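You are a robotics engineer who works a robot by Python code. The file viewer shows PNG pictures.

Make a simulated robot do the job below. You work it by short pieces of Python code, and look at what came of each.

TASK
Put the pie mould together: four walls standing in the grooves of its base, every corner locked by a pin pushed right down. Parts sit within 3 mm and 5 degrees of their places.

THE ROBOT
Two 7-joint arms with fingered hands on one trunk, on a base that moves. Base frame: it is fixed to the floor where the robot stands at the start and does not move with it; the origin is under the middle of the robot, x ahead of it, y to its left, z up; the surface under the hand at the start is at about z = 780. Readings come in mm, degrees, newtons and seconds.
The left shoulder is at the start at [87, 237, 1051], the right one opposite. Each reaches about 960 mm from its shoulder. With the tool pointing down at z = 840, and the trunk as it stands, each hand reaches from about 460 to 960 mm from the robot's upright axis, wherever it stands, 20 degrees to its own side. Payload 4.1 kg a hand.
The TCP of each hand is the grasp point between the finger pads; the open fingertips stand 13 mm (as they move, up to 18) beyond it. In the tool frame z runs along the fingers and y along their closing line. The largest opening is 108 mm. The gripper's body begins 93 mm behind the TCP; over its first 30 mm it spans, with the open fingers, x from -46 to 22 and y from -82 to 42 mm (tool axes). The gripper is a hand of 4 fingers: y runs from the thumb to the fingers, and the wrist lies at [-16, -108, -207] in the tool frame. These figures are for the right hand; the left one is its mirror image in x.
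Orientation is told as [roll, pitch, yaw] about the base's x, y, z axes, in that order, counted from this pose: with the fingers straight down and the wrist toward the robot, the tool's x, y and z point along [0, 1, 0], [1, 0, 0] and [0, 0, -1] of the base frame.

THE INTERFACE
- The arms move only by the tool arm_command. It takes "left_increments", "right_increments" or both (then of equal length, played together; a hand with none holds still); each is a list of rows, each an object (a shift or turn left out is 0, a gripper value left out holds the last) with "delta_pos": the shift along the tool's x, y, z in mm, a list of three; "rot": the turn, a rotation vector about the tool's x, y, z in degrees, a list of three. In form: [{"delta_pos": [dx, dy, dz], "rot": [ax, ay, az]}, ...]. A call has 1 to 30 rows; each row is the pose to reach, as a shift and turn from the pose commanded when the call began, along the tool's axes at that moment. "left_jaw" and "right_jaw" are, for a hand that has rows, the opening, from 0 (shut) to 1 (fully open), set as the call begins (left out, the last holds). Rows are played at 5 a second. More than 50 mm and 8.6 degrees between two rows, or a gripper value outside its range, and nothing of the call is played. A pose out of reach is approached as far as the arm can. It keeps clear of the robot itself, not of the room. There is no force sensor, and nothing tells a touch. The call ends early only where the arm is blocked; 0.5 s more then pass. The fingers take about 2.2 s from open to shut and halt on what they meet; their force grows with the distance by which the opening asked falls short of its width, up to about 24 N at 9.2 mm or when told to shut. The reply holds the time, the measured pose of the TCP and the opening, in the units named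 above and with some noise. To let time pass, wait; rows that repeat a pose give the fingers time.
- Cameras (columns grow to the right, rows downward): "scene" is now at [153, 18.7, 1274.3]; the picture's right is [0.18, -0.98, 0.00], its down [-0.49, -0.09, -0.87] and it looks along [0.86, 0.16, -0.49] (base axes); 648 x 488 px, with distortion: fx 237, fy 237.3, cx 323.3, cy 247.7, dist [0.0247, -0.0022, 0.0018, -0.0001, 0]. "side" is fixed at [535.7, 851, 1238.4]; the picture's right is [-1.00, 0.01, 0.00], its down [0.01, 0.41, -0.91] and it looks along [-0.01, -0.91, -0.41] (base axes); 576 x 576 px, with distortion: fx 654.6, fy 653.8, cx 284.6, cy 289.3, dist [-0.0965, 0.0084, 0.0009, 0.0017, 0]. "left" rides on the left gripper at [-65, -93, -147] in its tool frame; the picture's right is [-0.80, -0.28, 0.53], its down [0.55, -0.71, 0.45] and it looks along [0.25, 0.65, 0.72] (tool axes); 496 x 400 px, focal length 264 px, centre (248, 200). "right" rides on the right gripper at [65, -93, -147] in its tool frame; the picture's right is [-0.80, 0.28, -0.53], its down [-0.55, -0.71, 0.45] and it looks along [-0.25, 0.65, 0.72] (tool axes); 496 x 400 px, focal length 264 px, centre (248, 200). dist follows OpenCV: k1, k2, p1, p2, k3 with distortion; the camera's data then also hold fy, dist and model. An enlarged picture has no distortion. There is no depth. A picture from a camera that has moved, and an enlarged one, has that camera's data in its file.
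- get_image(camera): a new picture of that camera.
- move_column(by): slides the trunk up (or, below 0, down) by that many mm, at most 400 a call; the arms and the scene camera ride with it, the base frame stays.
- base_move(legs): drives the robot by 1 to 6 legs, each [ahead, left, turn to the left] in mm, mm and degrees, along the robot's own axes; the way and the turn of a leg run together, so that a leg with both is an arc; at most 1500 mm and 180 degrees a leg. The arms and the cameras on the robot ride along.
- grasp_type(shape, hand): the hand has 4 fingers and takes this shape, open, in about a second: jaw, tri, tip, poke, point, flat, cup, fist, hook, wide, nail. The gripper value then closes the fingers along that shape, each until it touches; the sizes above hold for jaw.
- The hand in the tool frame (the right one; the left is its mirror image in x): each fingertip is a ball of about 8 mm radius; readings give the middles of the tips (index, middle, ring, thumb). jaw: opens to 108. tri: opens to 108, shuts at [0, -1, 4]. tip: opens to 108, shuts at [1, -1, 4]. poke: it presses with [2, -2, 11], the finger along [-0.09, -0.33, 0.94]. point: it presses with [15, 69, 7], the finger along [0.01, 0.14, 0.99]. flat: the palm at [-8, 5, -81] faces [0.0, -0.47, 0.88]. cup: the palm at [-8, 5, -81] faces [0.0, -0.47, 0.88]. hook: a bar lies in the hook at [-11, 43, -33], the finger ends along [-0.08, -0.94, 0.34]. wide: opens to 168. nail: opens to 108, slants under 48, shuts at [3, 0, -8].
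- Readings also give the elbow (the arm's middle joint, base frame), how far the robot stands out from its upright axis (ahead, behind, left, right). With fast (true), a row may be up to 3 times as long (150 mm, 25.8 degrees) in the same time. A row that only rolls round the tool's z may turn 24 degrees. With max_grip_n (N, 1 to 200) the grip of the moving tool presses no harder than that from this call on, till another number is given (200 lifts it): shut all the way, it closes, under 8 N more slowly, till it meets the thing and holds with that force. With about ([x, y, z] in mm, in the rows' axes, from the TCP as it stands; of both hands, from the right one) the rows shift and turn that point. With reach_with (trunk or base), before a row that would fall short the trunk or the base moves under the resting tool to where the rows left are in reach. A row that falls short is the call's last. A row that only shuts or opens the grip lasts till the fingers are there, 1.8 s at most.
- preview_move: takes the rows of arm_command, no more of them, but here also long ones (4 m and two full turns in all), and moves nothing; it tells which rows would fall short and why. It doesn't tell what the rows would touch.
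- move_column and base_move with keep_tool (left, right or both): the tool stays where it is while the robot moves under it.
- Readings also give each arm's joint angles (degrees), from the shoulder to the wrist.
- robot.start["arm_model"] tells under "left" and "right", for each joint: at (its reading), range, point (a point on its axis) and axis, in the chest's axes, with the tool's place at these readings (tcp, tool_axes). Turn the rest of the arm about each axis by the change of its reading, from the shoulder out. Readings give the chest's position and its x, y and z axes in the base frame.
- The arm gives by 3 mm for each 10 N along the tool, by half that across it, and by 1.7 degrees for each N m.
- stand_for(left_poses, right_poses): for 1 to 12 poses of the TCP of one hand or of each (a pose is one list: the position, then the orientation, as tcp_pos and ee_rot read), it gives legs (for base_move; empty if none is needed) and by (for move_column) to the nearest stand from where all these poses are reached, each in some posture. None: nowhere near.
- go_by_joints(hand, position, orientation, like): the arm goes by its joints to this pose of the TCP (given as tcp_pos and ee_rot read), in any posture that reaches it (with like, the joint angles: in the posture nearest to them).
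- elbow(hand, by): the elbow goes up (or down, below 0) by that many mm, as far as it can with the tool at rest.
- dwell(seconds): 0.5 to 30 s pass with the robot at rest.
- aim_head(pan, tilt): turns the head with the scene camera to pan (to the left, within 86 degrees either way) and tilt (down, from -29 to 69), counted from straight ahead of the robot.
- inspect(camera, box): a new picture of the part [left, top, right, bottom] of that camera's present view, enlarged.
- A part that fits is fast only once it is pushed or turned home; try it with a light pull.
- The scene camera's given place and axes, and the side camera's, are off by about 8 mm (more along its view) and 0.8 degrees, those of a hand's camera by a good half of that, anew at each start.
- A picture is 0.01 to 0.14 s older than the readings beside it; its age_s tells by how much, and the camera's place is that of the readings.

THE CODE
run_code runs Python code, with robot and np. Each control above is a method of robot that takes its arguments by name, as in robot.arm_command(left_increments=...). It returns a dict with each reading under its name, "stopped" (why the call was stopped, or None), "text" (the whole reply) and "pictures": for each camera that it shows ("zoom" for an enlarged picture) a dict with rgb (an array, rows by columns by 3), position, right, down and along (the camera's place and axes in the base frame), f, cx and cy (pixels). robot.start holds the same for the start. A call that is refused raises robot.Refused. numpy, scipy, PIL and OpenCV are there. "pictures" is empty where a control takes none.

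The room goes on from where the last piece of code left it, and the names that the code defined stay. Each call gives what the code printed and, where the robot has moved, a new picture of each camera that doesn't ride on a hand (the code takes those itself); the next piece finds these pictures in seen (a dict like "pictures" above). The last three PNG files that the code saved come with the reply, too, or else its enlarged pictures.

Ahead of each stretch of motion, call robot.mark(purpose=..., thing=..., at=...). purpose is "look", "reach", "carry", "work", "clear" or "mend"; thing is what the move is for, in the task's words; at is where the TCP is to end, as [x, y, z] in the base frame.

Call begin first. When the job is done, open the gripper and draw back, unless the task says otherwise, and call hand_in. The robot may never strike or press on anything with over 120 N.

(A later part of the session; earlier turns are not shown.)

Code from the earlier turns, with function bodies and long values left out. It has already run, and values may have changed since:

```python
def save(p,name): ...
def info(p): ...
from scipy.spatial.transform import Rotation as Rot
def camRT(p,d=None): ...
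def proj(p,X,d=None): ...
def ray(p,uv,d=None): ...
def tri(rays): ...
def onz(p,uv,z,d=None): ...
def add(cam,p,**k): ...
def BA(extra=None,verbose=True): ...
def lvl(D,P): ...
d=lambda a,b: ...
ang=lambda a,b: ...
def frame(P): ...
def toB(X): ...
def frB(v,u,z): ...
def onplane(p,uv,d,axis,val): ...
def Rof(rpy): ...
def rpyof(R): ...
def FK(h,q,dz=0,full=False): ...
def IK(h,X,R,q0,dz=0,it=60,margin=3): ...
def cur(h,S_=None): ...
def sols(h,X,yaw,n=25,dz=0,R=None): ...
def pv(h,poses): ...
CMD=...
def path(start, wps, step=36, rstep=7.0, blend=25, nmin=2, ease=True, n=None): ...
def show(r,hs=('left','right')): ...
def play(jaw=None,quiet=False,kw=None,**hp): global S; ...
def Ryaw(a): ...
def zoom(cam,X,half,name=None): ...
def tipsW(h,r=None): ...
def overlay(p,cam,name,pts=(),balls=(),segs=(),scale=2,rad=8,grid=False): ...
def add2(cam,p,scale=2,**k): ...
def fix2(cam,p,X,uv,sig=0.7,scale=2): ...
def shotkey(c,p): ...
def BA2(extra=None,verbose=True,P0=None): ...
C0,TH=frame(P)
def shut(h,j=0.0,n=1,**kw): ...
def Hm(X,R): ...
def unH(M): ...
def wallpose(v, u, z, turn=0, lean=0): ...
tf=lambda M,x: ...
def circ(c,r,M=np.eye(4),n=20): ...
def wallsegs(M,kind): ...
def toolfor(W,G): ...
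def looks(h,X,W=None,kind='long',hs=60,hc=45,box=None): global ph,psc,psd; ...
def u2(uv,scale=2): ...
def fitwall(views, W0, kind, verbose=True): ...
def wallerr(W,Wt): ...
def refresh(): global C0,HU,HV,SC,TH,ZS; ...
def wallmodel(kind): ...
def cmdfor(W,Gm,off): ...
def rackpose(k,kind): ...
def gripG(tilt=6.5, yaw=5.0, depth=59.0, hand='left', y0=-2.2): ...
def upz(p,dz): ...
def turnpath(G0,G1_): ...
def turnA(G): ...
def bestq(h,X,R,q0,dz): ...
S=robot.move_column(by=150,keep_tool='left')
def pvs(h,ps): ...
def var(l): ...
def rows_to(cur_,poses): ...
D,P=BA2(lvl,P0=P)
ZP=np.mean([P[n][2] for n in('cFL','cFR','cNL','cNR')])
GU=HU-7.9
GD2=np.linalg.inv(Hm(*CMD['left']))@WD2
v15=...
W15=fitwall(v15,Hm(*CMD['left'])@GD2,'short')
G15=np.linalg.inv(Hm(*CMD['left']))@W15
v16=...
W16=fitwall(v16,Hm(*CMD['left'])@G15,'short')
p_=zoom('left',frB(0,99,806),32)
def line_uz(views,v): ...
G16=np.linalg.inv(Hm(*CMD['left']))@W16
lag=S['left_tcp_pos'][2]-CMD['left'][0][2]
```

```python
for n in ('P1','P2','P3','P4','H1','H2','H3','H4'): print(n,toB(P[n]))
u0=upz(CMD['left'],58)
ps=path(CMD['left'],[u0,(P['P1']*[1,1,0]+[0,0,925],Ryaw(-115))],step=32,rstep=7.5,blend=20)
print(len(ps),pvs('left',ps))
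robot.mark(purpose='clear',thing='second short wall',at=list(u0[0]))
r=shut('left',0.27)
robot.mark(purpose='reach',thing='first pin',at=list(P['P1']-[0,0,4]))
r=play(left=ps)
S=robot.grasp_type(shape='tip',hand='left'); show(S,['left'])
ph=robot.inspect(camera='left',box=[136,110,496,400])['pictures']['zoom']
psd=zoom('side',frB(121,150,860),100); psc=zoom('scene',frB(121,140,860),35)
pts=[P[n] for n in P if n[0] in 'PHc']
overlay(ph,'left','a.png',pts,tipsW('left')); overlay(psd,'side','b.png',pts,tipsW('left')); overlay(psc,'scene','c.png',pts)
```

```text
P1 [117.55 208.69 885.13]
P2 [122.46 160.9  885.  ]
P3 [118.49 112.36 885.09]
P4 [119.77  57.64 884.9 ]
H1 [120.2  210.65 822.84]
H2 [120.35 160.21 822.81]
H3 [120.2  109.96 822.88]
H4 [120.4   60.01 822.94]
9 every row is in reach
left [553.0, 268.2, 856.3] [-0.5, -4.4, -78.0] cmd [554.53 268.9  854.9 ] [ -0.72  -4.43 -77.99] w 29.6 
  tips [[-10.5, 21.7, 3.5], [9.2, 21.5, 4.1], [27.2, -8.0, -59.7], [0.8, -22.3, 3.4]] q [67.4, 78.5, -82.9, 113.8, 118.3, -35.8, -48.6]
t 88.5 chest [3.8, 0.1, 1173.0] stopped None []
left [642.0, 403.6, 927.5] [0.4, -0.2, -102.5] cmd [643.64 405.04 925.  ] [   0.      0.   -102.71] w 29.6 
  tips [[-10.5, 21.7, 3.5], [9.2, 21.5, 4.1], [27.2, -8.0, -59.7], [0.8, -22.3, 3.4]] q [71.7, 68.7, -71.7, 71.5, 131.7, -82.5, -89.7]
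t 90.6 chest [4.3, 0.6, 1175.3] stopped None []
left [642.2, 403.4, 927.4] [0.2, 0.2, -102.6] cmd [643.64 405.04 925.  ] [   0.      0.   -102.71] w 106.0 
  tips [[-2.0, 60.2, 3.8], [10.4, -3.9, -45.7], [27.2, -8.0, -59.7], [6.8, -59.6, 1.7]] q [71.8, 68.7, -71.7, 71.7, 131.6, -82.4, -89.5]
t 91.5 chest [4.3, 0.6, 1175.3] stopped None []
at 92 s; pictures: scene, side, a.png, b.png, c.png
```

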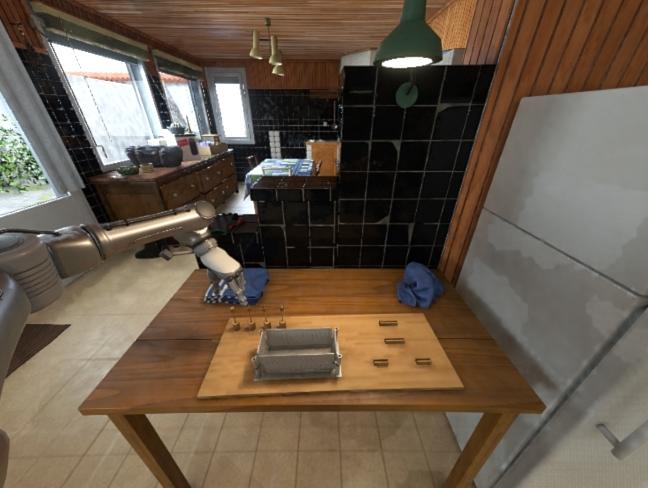

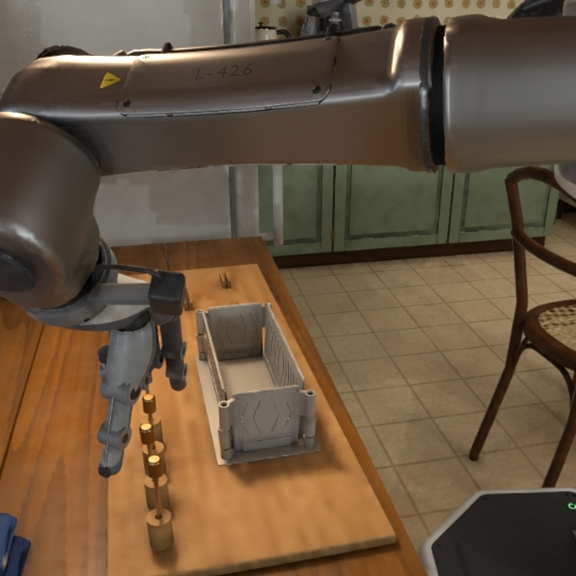

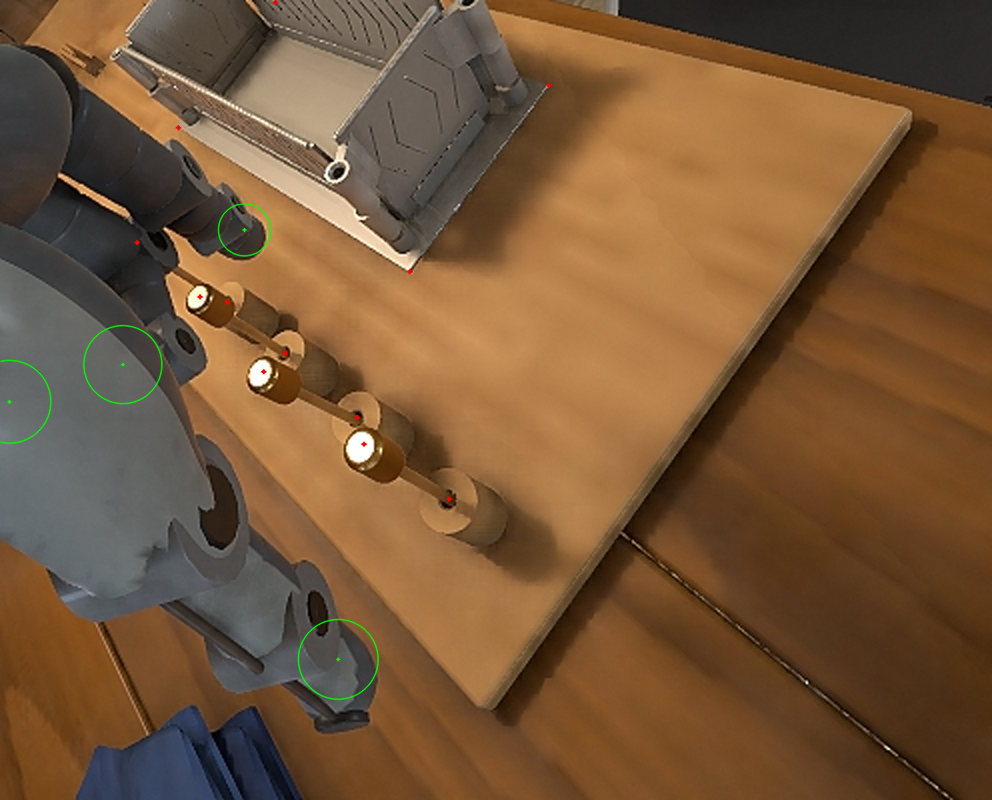

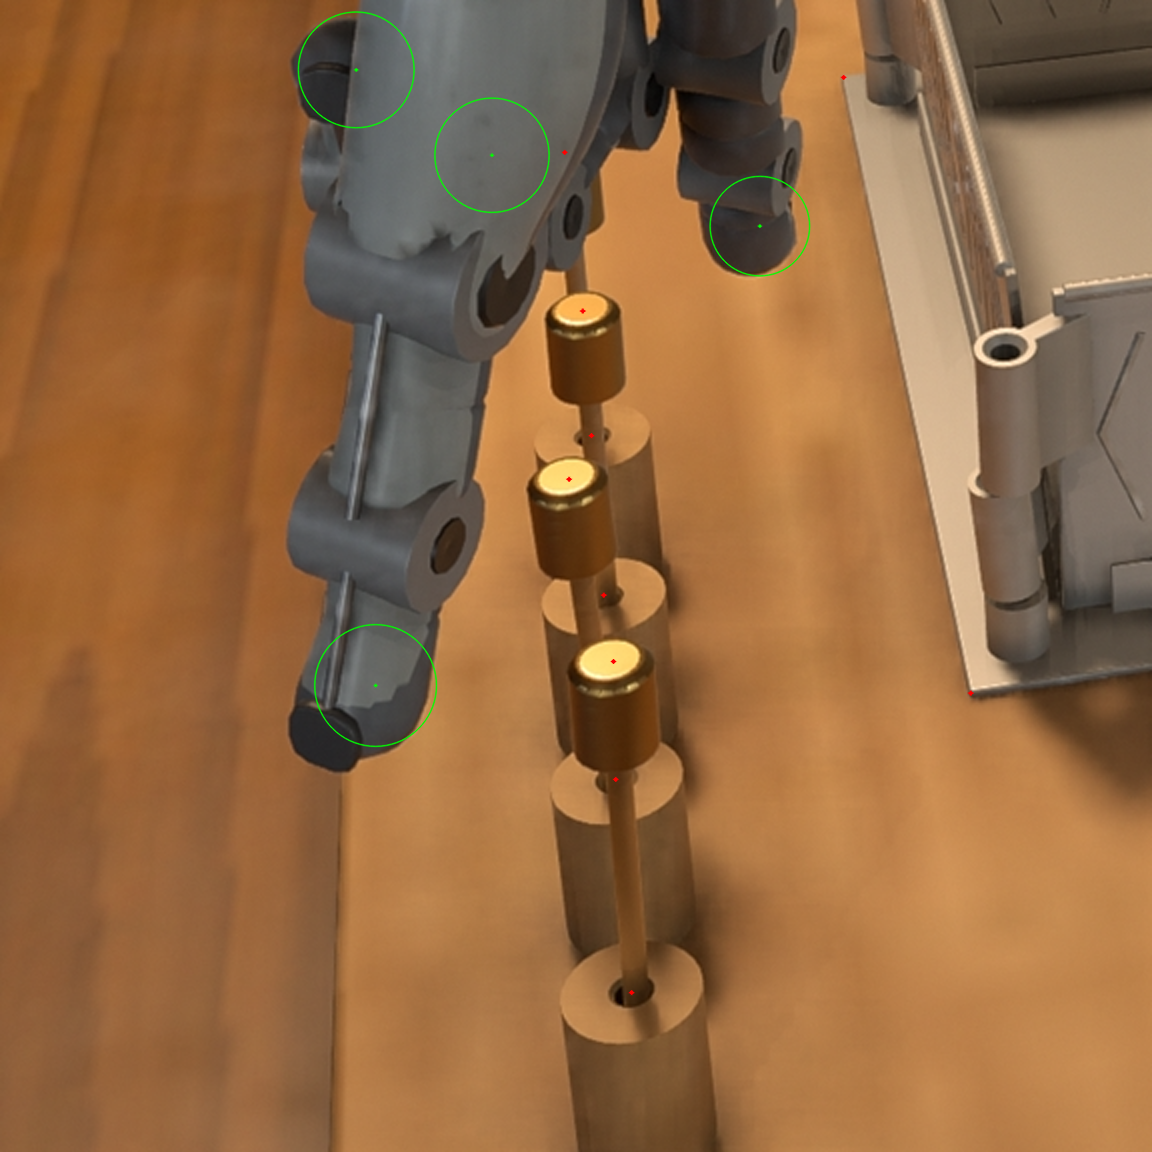

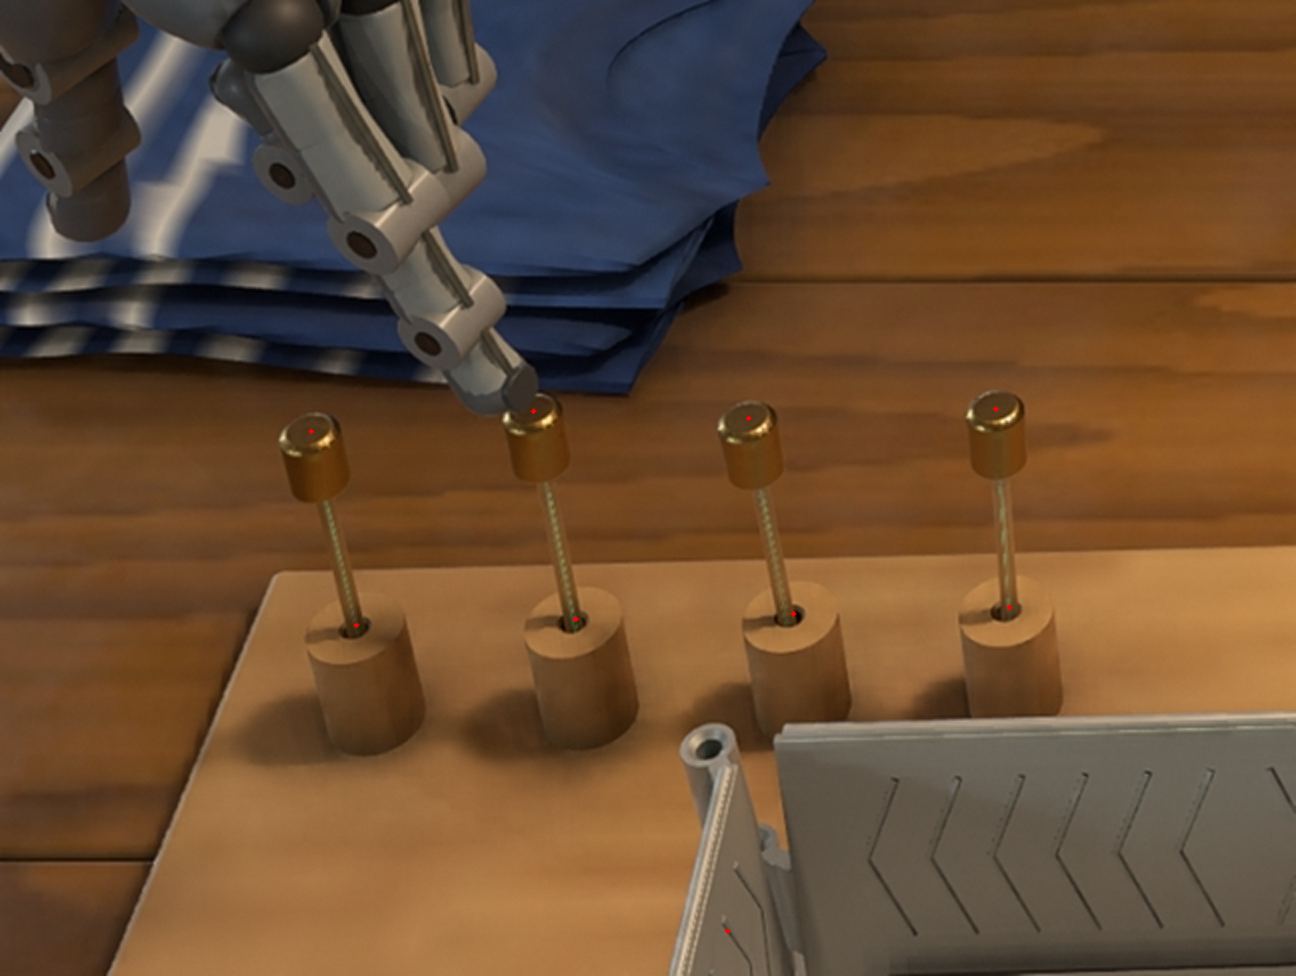

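```python
def offs(h='left'): return np.array(S[h+'_tcp_pos'])-CMD[h][0]
def headc(k): return P['P%d'%k]+(P['H%d'%k]-P['P%d'%k])*7.5/62
GP=np.array([-0.3,-0.7,3.5])
R=Ryaw(-115); off=offs(); print(off)
g1=(headc(1)-R@GP-off,R)
r=play(left=path(CMD['left'],[g1],n=7),jaw={'left':0.26})
def looksp(X,hh=45,hs=35,hc=22,pts=(),segs=(),balls=True):
    global ph,psd,psc
    ph=zoom('left',X,hh); psd=zoom('side',X,hs); psc=zoom('scene',X,hc)
    b=tipsW('left')[[0,3]] if balls else ()
    overlay(ph,'left','a.png',pts,b,segs); overlay(psd,'side','b.png',pts,b,segs,scale=2); overlay(psc,'scene','c.png',pts,b,segs)
looksp(headc(1),pts=[P['P1'],headc(1)],hs=48)
X,R=cur('left'); print('head in tool',R.T@(headc(1)-X))
```

```text
[-1.44 -1.64  2.4 ]
left [645.3, 406.2, 880.1] [0.2, 0.2, -102.5] cmd [645.47 406.22 878.7 ] [   0.      0.   -102.71] w 29.6 
  tips [[-0.5, 19.7, 3.6], [10.3, -3.9, -51.0], [25.7, -7.5, -59.1], [2.5, -26.6, 2.5]] q [67.8, 65.9, -71.1, 68.8, 129.8, -80.4, -92.4]
t 93.4 chest [4.3, 0.6, 1175.3] stopped None []
head in tool [-1.19  1.15  2.5 ]
at 93 s; pictures: scene, side, a.png, b.png, c.png
```

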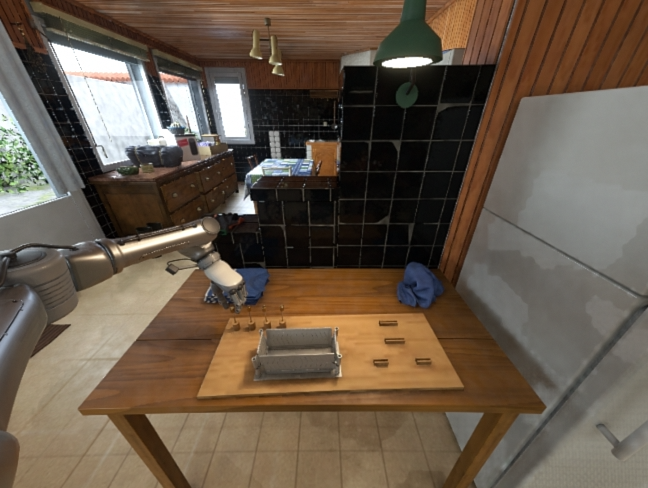

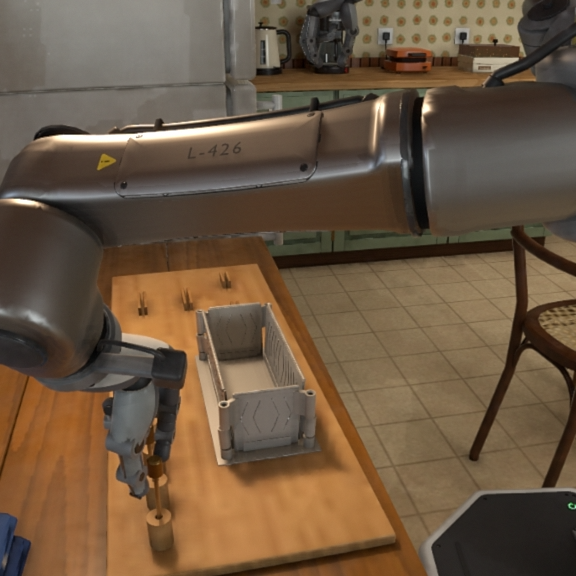

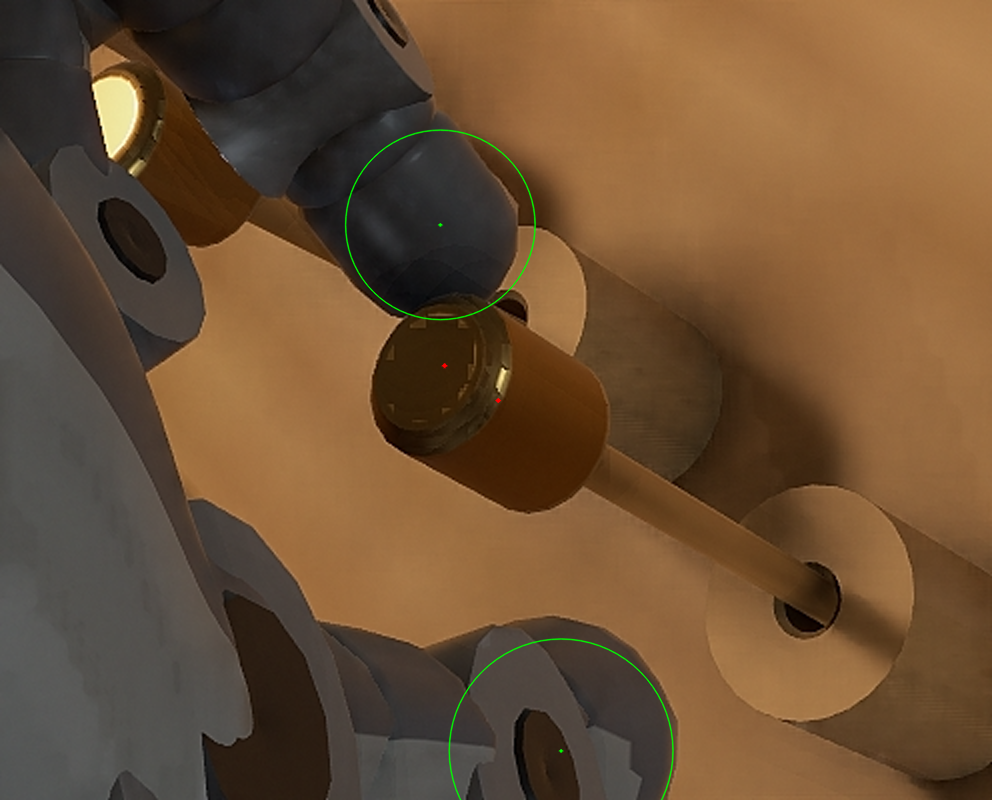

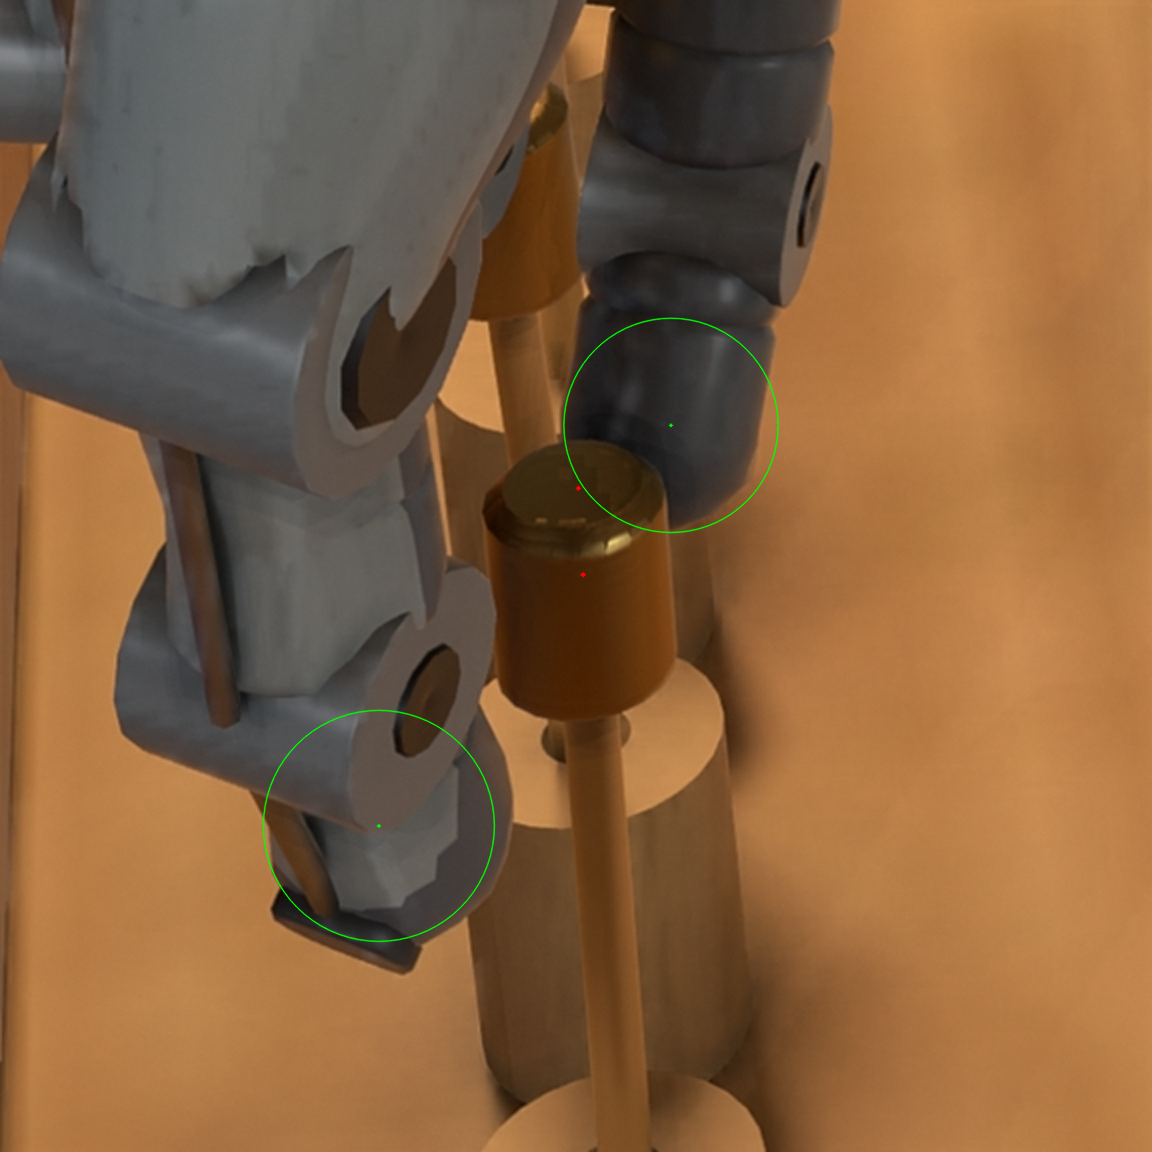

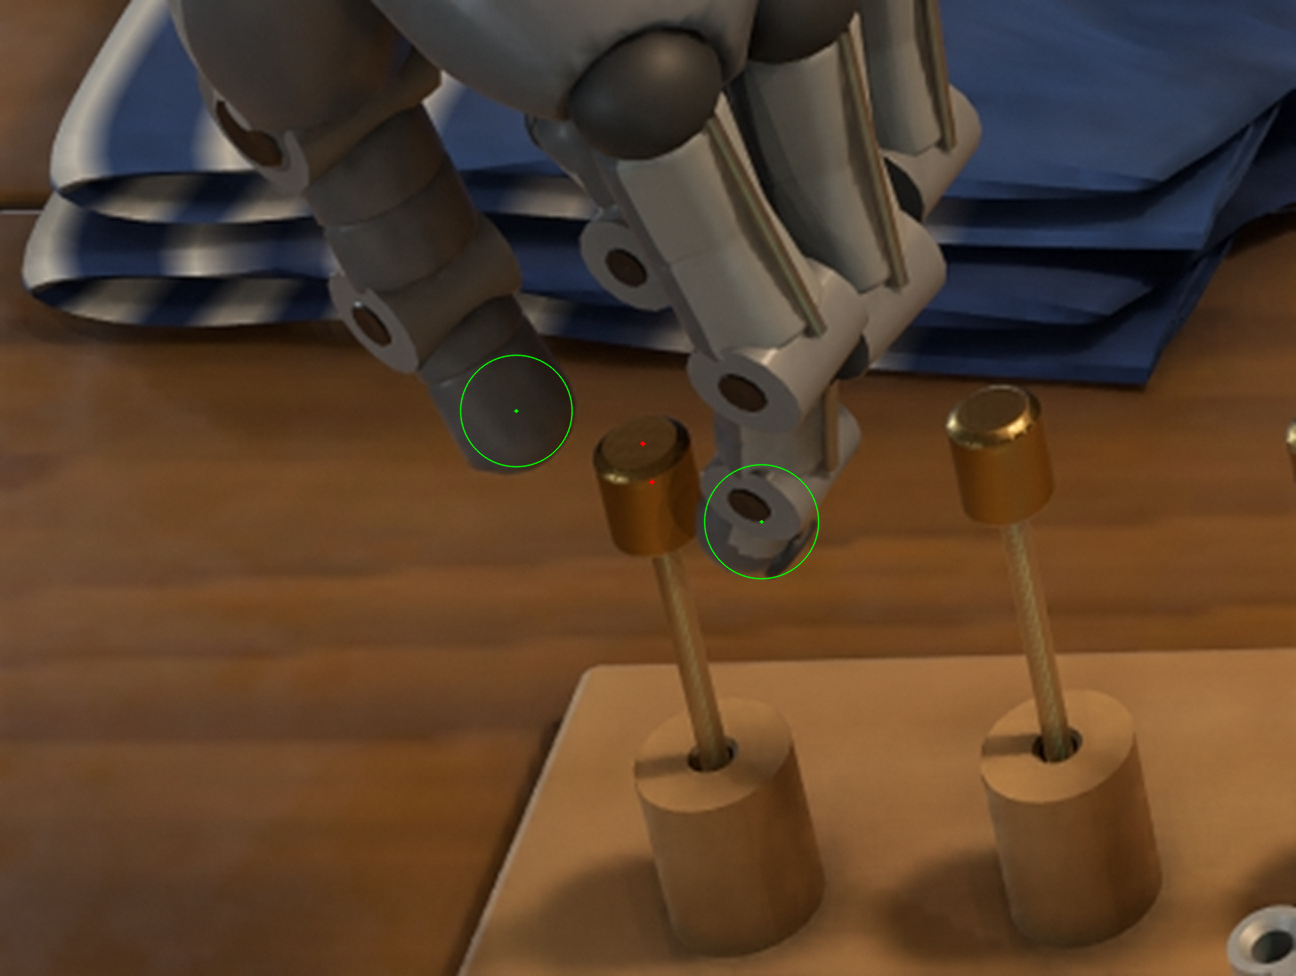

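```python
X,R=CMD['left']; g=(X+R@[-1.2,2.2,-0.3],R)
r=play(left=[g]*6,jaw={'left':0.0},kw=dict(max_grip_n=10))
robot.mark(purpose='carry',thing='first pin',at=list(frB(-HV,HU,877)))
r=play(left=[upz(g,4),upz(g,12)])
looksp(headc(1)+[0,0,-10],hh=60,hs=60,pts=[P['P1']+[0,0,12]])
```

```text
left [643.8, 403.8, 880.0] [0.2, 0.2, -102.6] cmd [643.82 404.34 879.  ] [   0.      0.   -102.71] w 7.3 
  tips [[-2.2, 9.6, 5.1], [8.7, -3.7, -56.1], [27.1, -8.6, -64.7], [0.2, -14.3, 3.8]] q [67.8, 66.2, -71.1, 69.7, 129.7, -80.0, -92.0]
t 95.1 chest [4.3, 0.6, 1175.3] stopped None []
left [642.2, 404.7, 892.4] [0.2, 0.2, -102.6] cmd [643.82 404.34 891.  ] [   0.      0.   -102.71] w 7.2 
  tips [[-2.2, 9.6, 5.1], [9.8, -2.1, -63.2], [26.7, -4.6, -71.2], [0.2, -14.3, 3.8]] q [68.4, 66.8, -71.0, 70.4, 130.0, -80.5, -91.4]
t 96.6 chest [3.1, -0.4, 1177.8] stopped None []
at 97 s; pictures: scene, side, a.png, b.png, c.png
```

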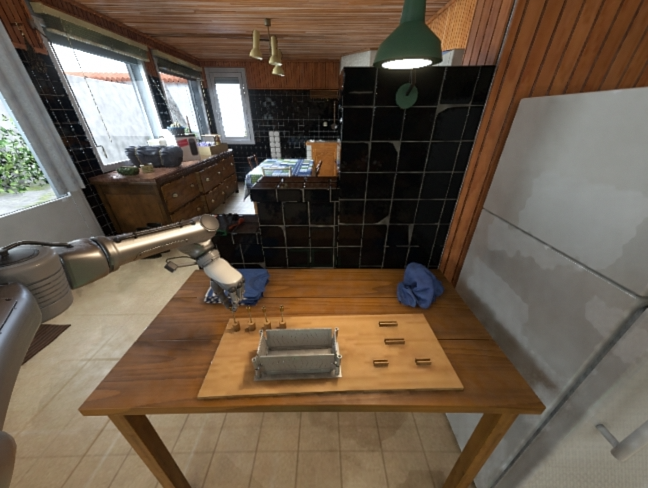

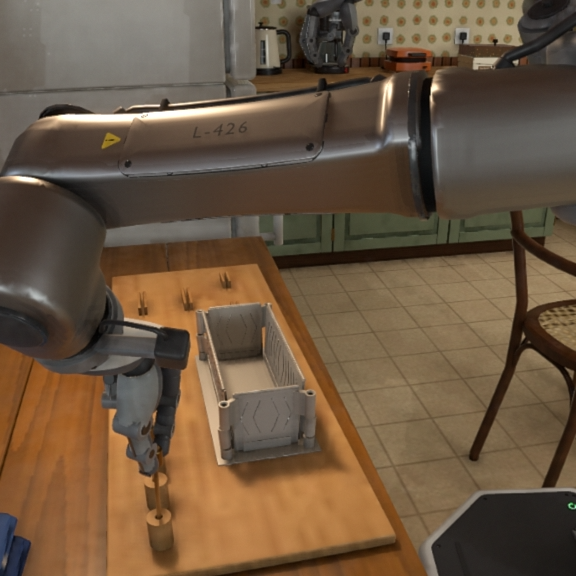

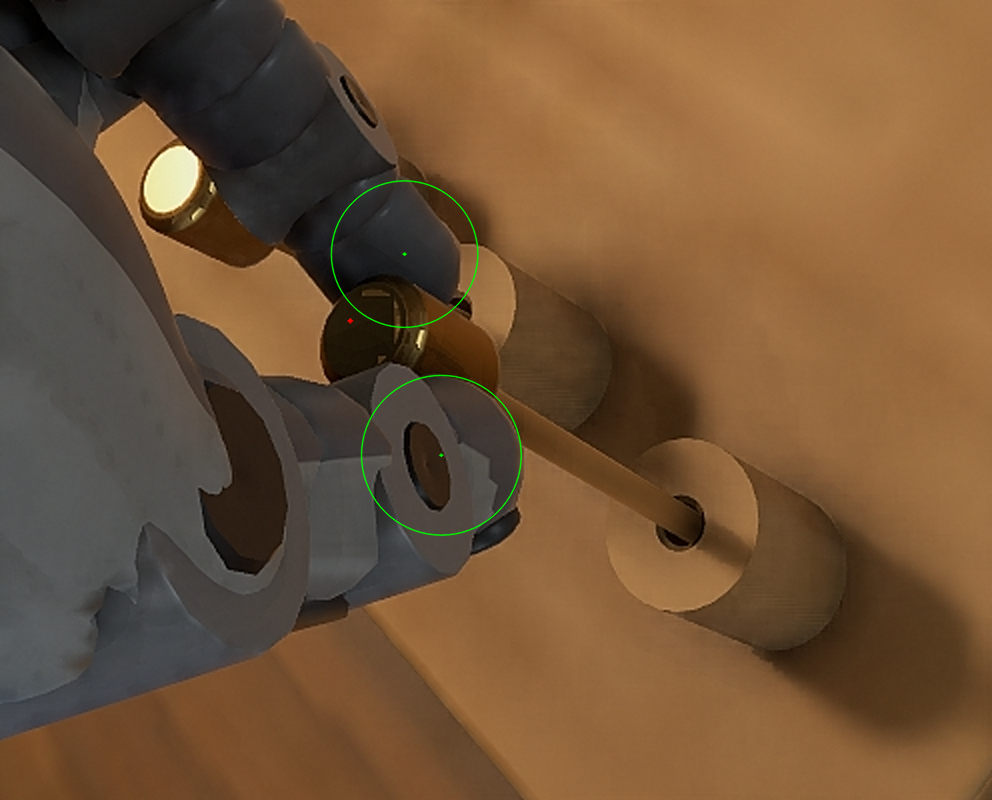

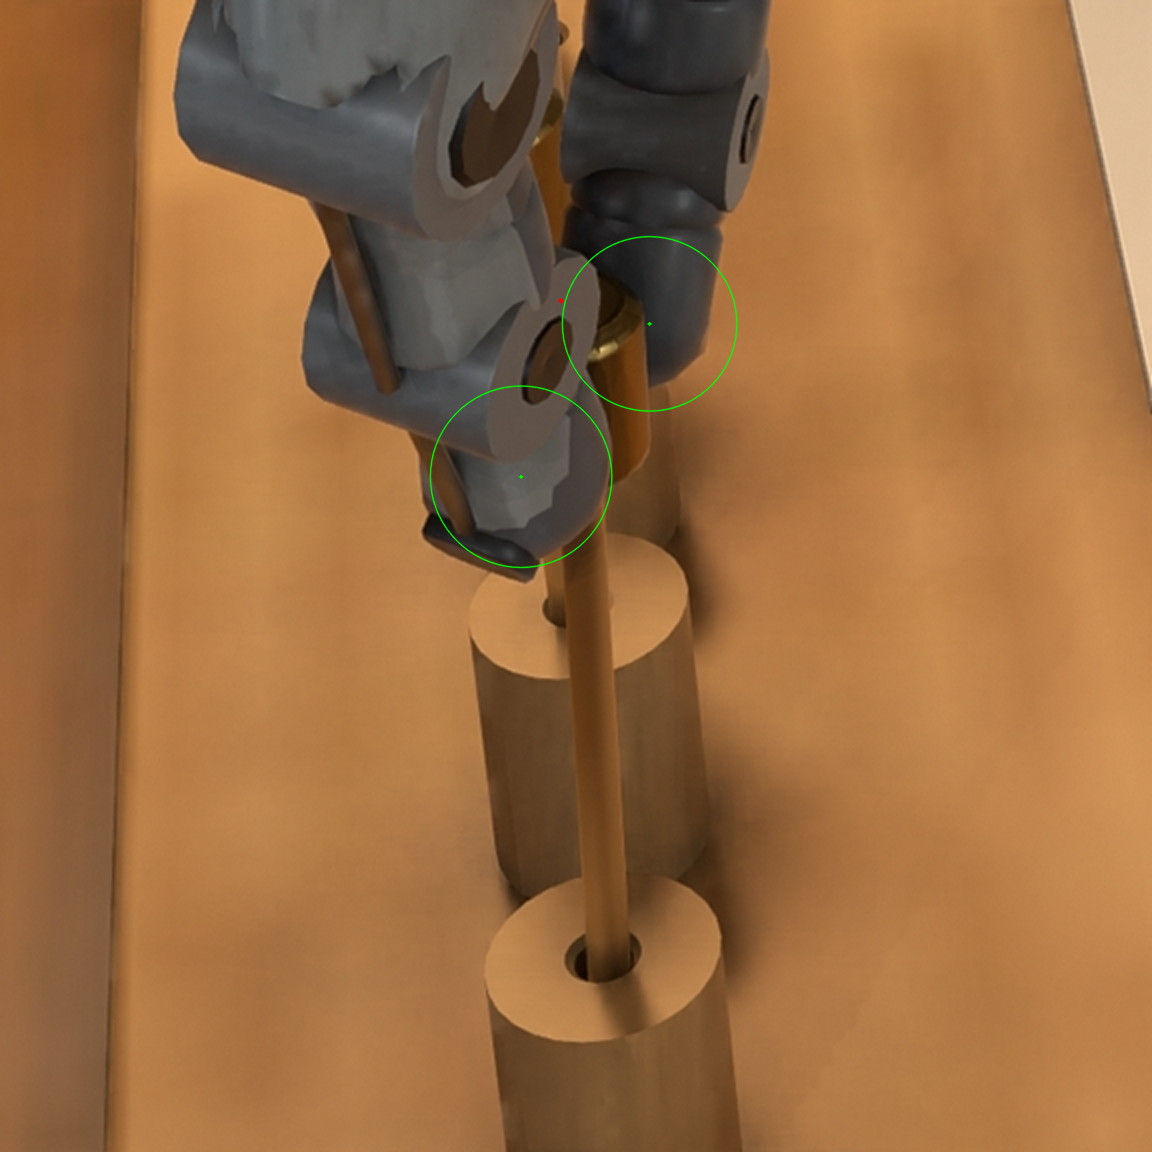

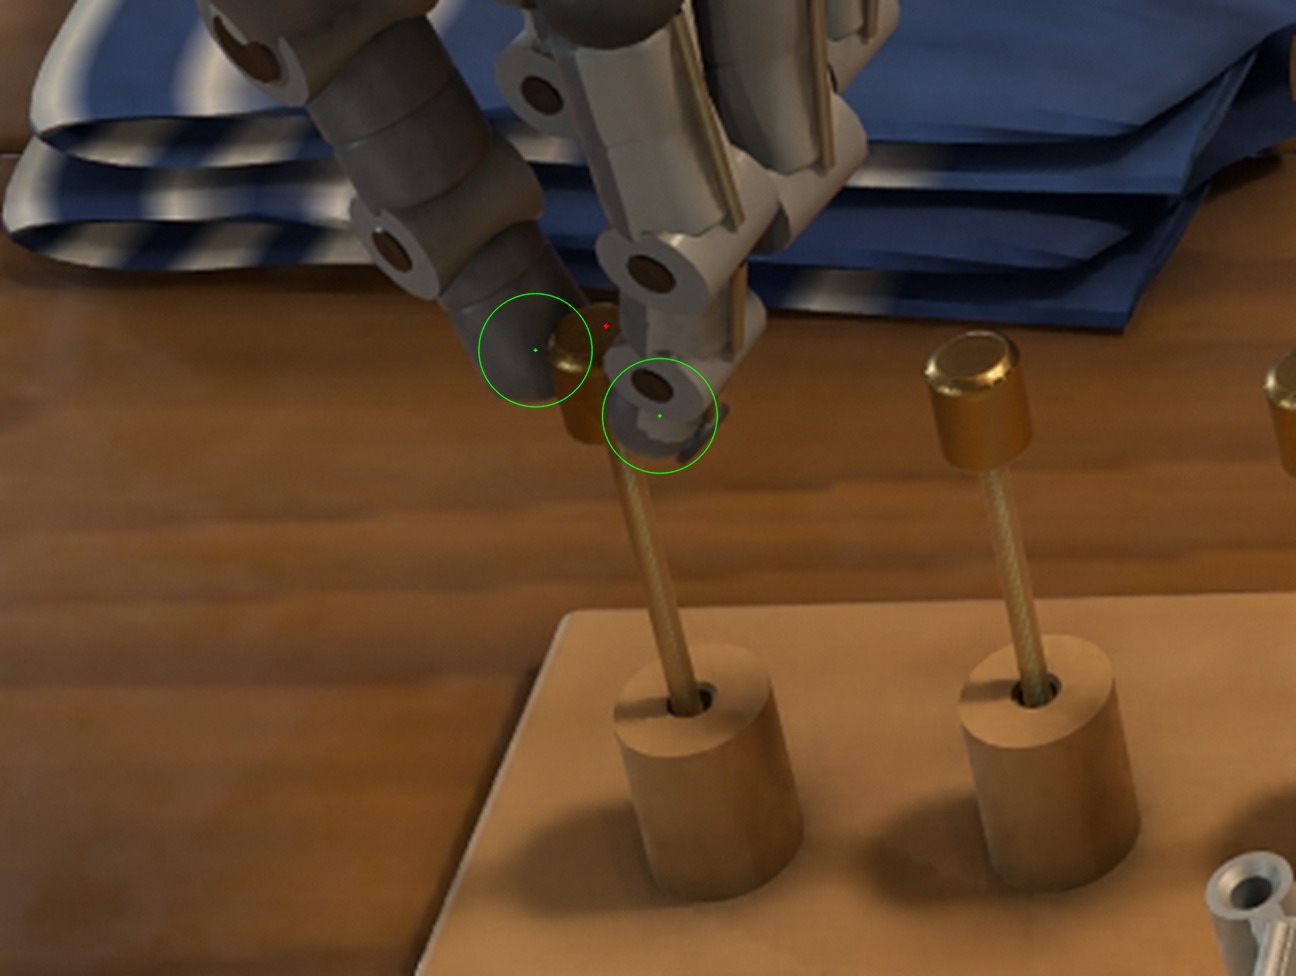

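```python
X,R=CMD['left']
tip0=P['H1']+(P['H1']-P['P1'])*30/62+[0,0,12]
TIP=R.T@(tip0-X); AX=R.T@(tip0-P['P1']-[0,0,12]); AX/=np.linalg.norm(AX); print(TIP,AX)
def pinpose(tipW,yaw,TIP,AX,axW=(0,0,-1)):
    R0_=Ryaw(yaw); a=R0_@AX; b=np.array(axW,float); b/=np.linalg.norm(b)
    c=np.cross(a,b); Rr=Rot.from_rotvec(c/ max(np.linalg.norm(c),1e-9)*np.arcsin(min(1,np.linalg.norm(c)))).as_matrix()@R0_
    return np.array(tipW)-Rr@TIP,Rr
lift=[upz(CMD['left'],d_) for d_ in (6,15,26)]
ps=lift+path(lift[-1],[upz(CMD['left'],50),pinpose(frB(-20,135,888),-115,TIP,AX),pinpose(frB(-45.2,108.5,886),-115,TIP,AX),pinpose(frB(-45.2,108.5,876),-115,TIP,AX)],step=28,blend=12)
print(len(ps),pvs('left',ps))
r=play(left=ps)
def pinpts(): 
    X,R=CMD['left']; return [X+R@TIP,X+R@(TIP-70*AX)]
looksp(frB(-45,108,895),hh=60,hs=60,hc=25,pts=pinpts()+[P['cNL']],balls=False)
```

```text
[ 2.   -4.94 86.29] [ 0.03 -0.05  1.  ]
14 every row is in reach
left [503.9, 271.8, 964.7] [-1.2, -2.6, -102.6] cmd [505.91 271.57 962.45] [  -1.45   -2.66 -102.68] w 8.5 
  tips [[-0.7, 8.8, 3.4], [9.8, -2.1, -63.2], [26.7, -4.6, -71.2], [0.2, -14.3, 3.8]] q [72.5, 82.5, -71.5, 115.9, 131.9, -62.5, -64.9]
t 99.9 chest [2.1, 0.2, 1176.1] stopped None []
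at 100 s; pictures: scene, side, a.png, b.png, c.png
```

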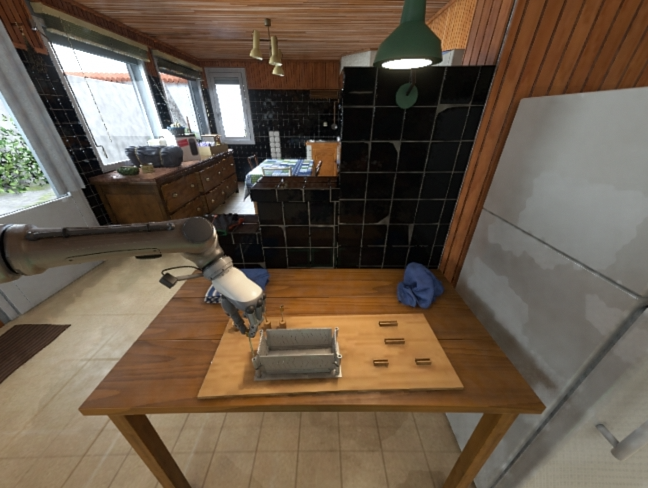

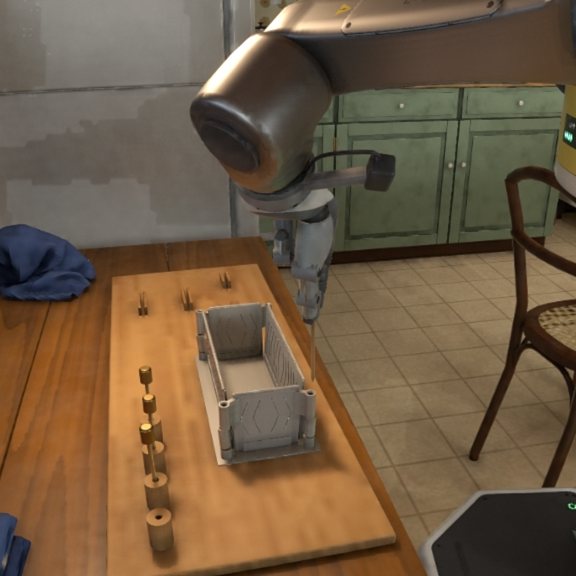

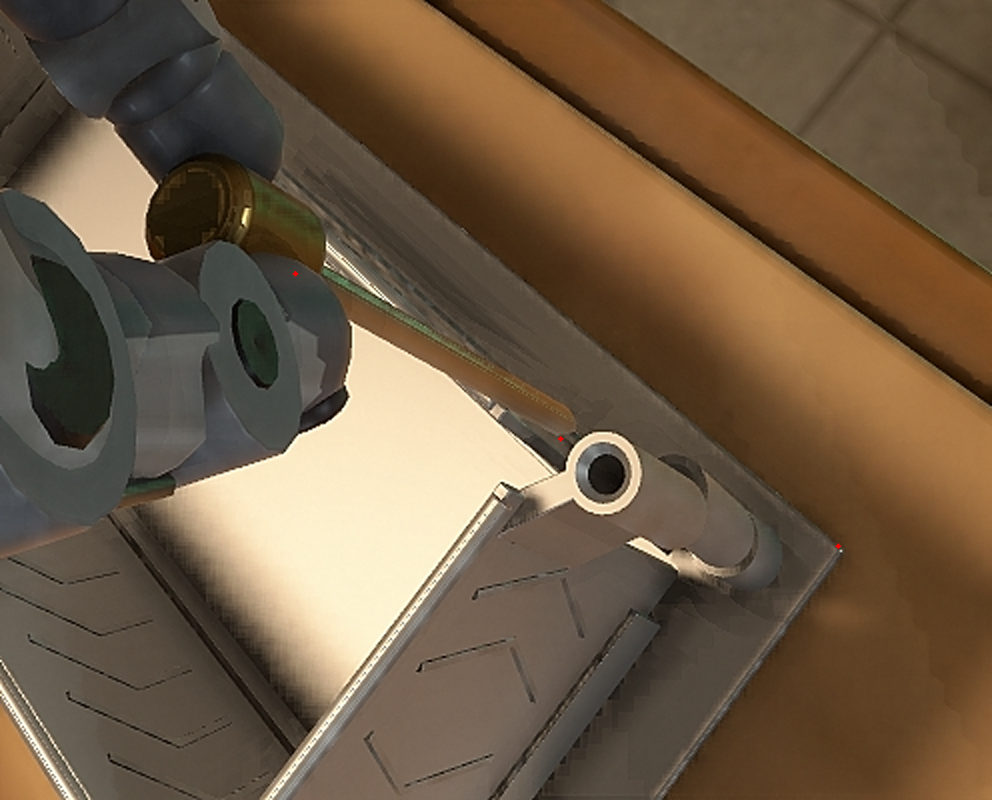

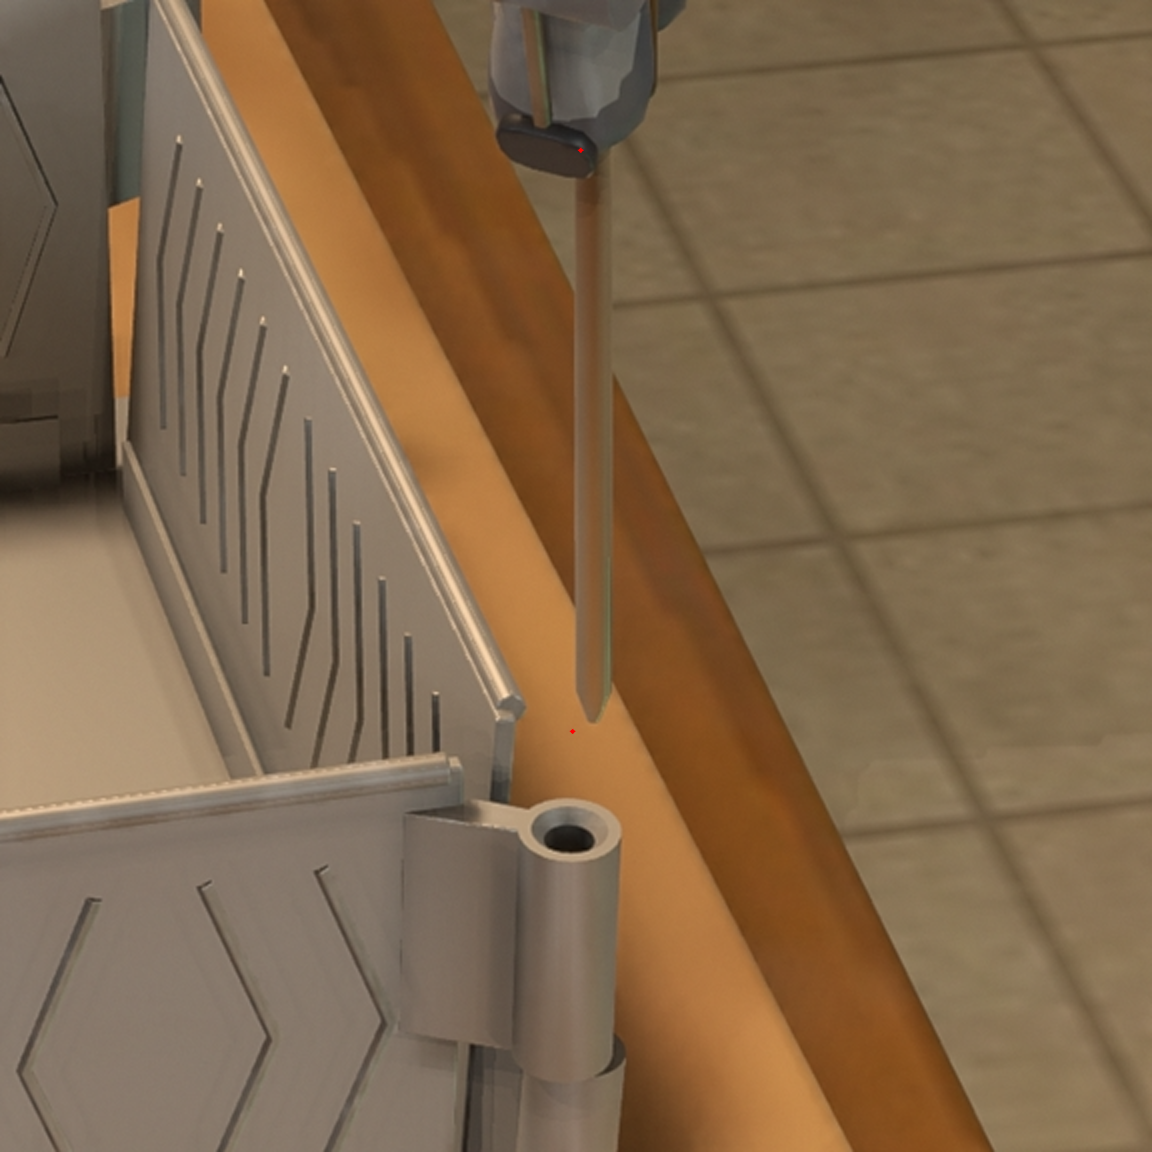

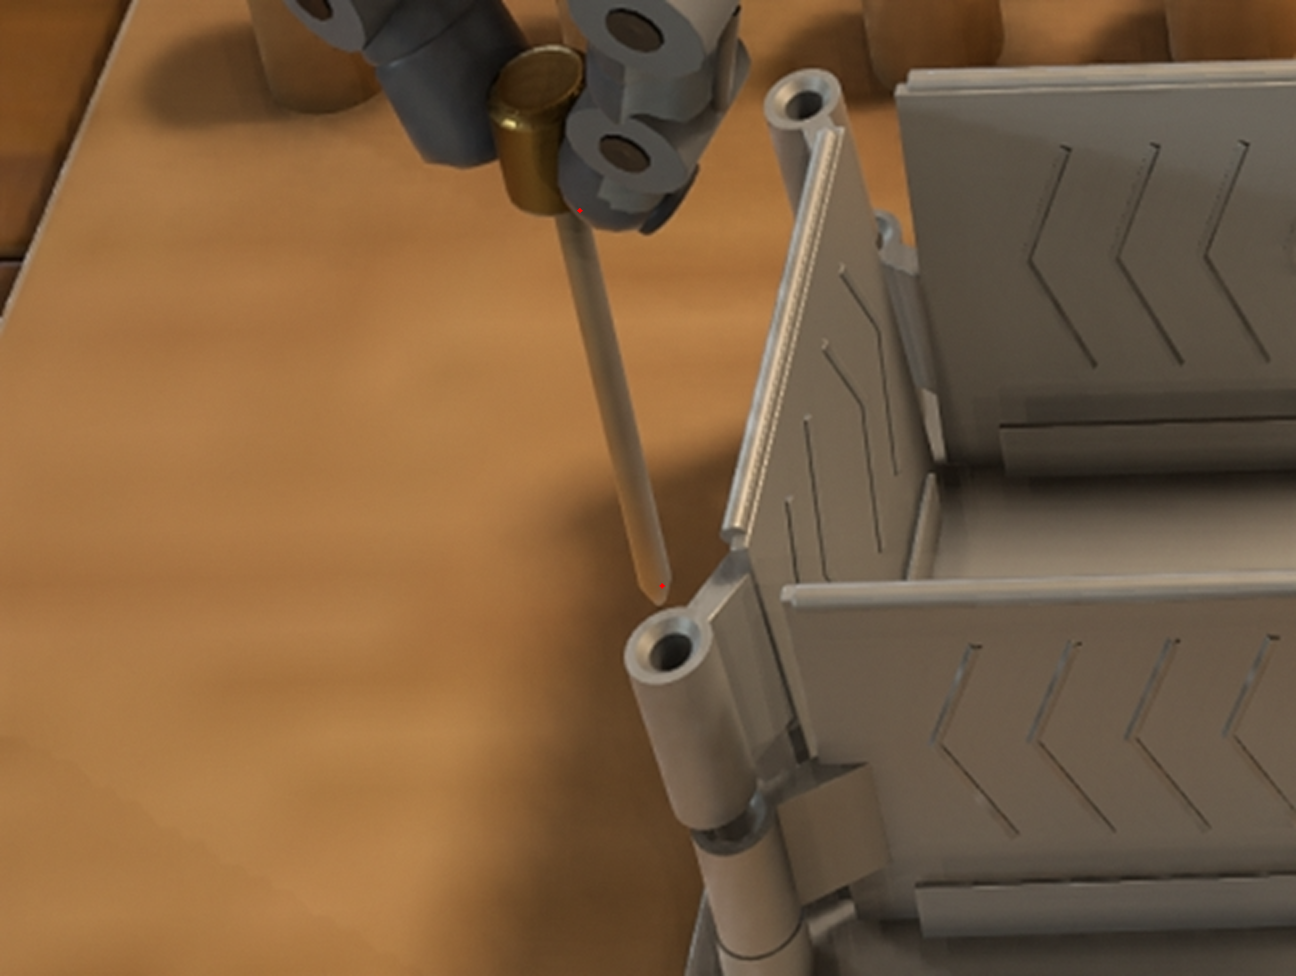

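```python
def pinfit(views):
    # views: cam,pic,tip uv,shaft uv,hole uv  (2x overlay pixels)
    K,e1=tri([ray(p,u2(k),D[c]) for c,p,t,s,k in views if k is not None]); T,e2=tri([ray(p,u2(t),D[c]) for c,p,t,s,k in views if t is not None])
    N=[]
    for c,p,t,s,k in views:
        if t is not None and s is not None:
            n=np.cross(ray(p,u2(t),D[c])[1],ray(p,u2(s),D[c])[1]); N.append(n/np.linalg.norm(n))
    a=np.linalg.svd(np.array(N))[2][-1]; a=a*np.sign(-a[2])
    aB=toB(C0+a)-toB(C0)
    print('hole',toB(K),np.round(e1,2),'tip',toB(T),np.round(e2,2),'axis(v,u) deg',np.degrees(aB[:2]),'res',np.degrees(np.array(N)@a))
    return K,T,a
K,T,a=pinfit([('side',psd,(594,722),(593,200),(569,830)),('scene',psc,(659,602),(574,225),(668,645)),('left',ph,(574,426),(330,285),(603,473))])
Ht,e=tri([ray(psc,u2((541,77)),D['scene']),ray(ph,u2((185,207)),D['left'])]); print(toB(Ht),e,np.linalg.norm(Ht-T))
X,R=CMD['left']; TIP=R.T@(T-X); AX=R.T@a; print(TIP,AX)
```

```text
hole [-44.69 109.8  863.76] [0.48 0.32 0.58] tip [-47.71 108.52 876.26] [0.43 0.27 0.55] axis(v,u) deg [-1.12 -0.67] res [ 0.05  0.02 -0.04]
[-45.14 109.72 968.76] [0.1509740020212495, 0.15097400202118463] 92.54925082687839
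[-0.29 -3.89 86.14] [ 0.01 -0.03  1.  ]
at 100 s; pictures: none, as the robot has not moved
```

```python
def pinrows(l,yaw): return [pinpose(frB(*p),yaw,TIP,AX) for p in l]
lag0=offs()[2]
r=play(left=pinrows([(-45.6,109.6,874),(-44.7,110.0,870),(-44.7,110.0,866),(-44.7,109.8,861),(-44.7,109.2,853),(-44.9,107.3,845),(-45.3,105.2,839),(-45.6,104.9,834),(-45.6,105.0,829),(-45.4,105.1,824)],-115))
print('lag',lag0,offs())
looksp(frB(-45,106,865),hh=60,hs=65,hc=25,pts=pinpts()+[P['cNL']],balls=False)
```

```text
left [506.1, 266.4, 911.0] [-0.6, -1.7, -102.6] cmd [507.46 267.37 910.2 ] [  -0.71   -1.58 -102.7 ] w 7.6 
  tips [[-0.5, 10.2, 3.8], [9.8, -2.1, -63.2], [26.7, -4.6, -71.2], [0.2, -14.3, 3.8]] q [68.4, 79.5, -74.4, 115.9, 126.2, -57.1, -66.1]
t 102.4 chest [4.0, -0.1, 1179.7] stopped None []
lag 2.2489412606273618 [-1.36 -0.97  0.8 ]
at 102 s; pictures: scene, side, a.png, b.png, c.png
```

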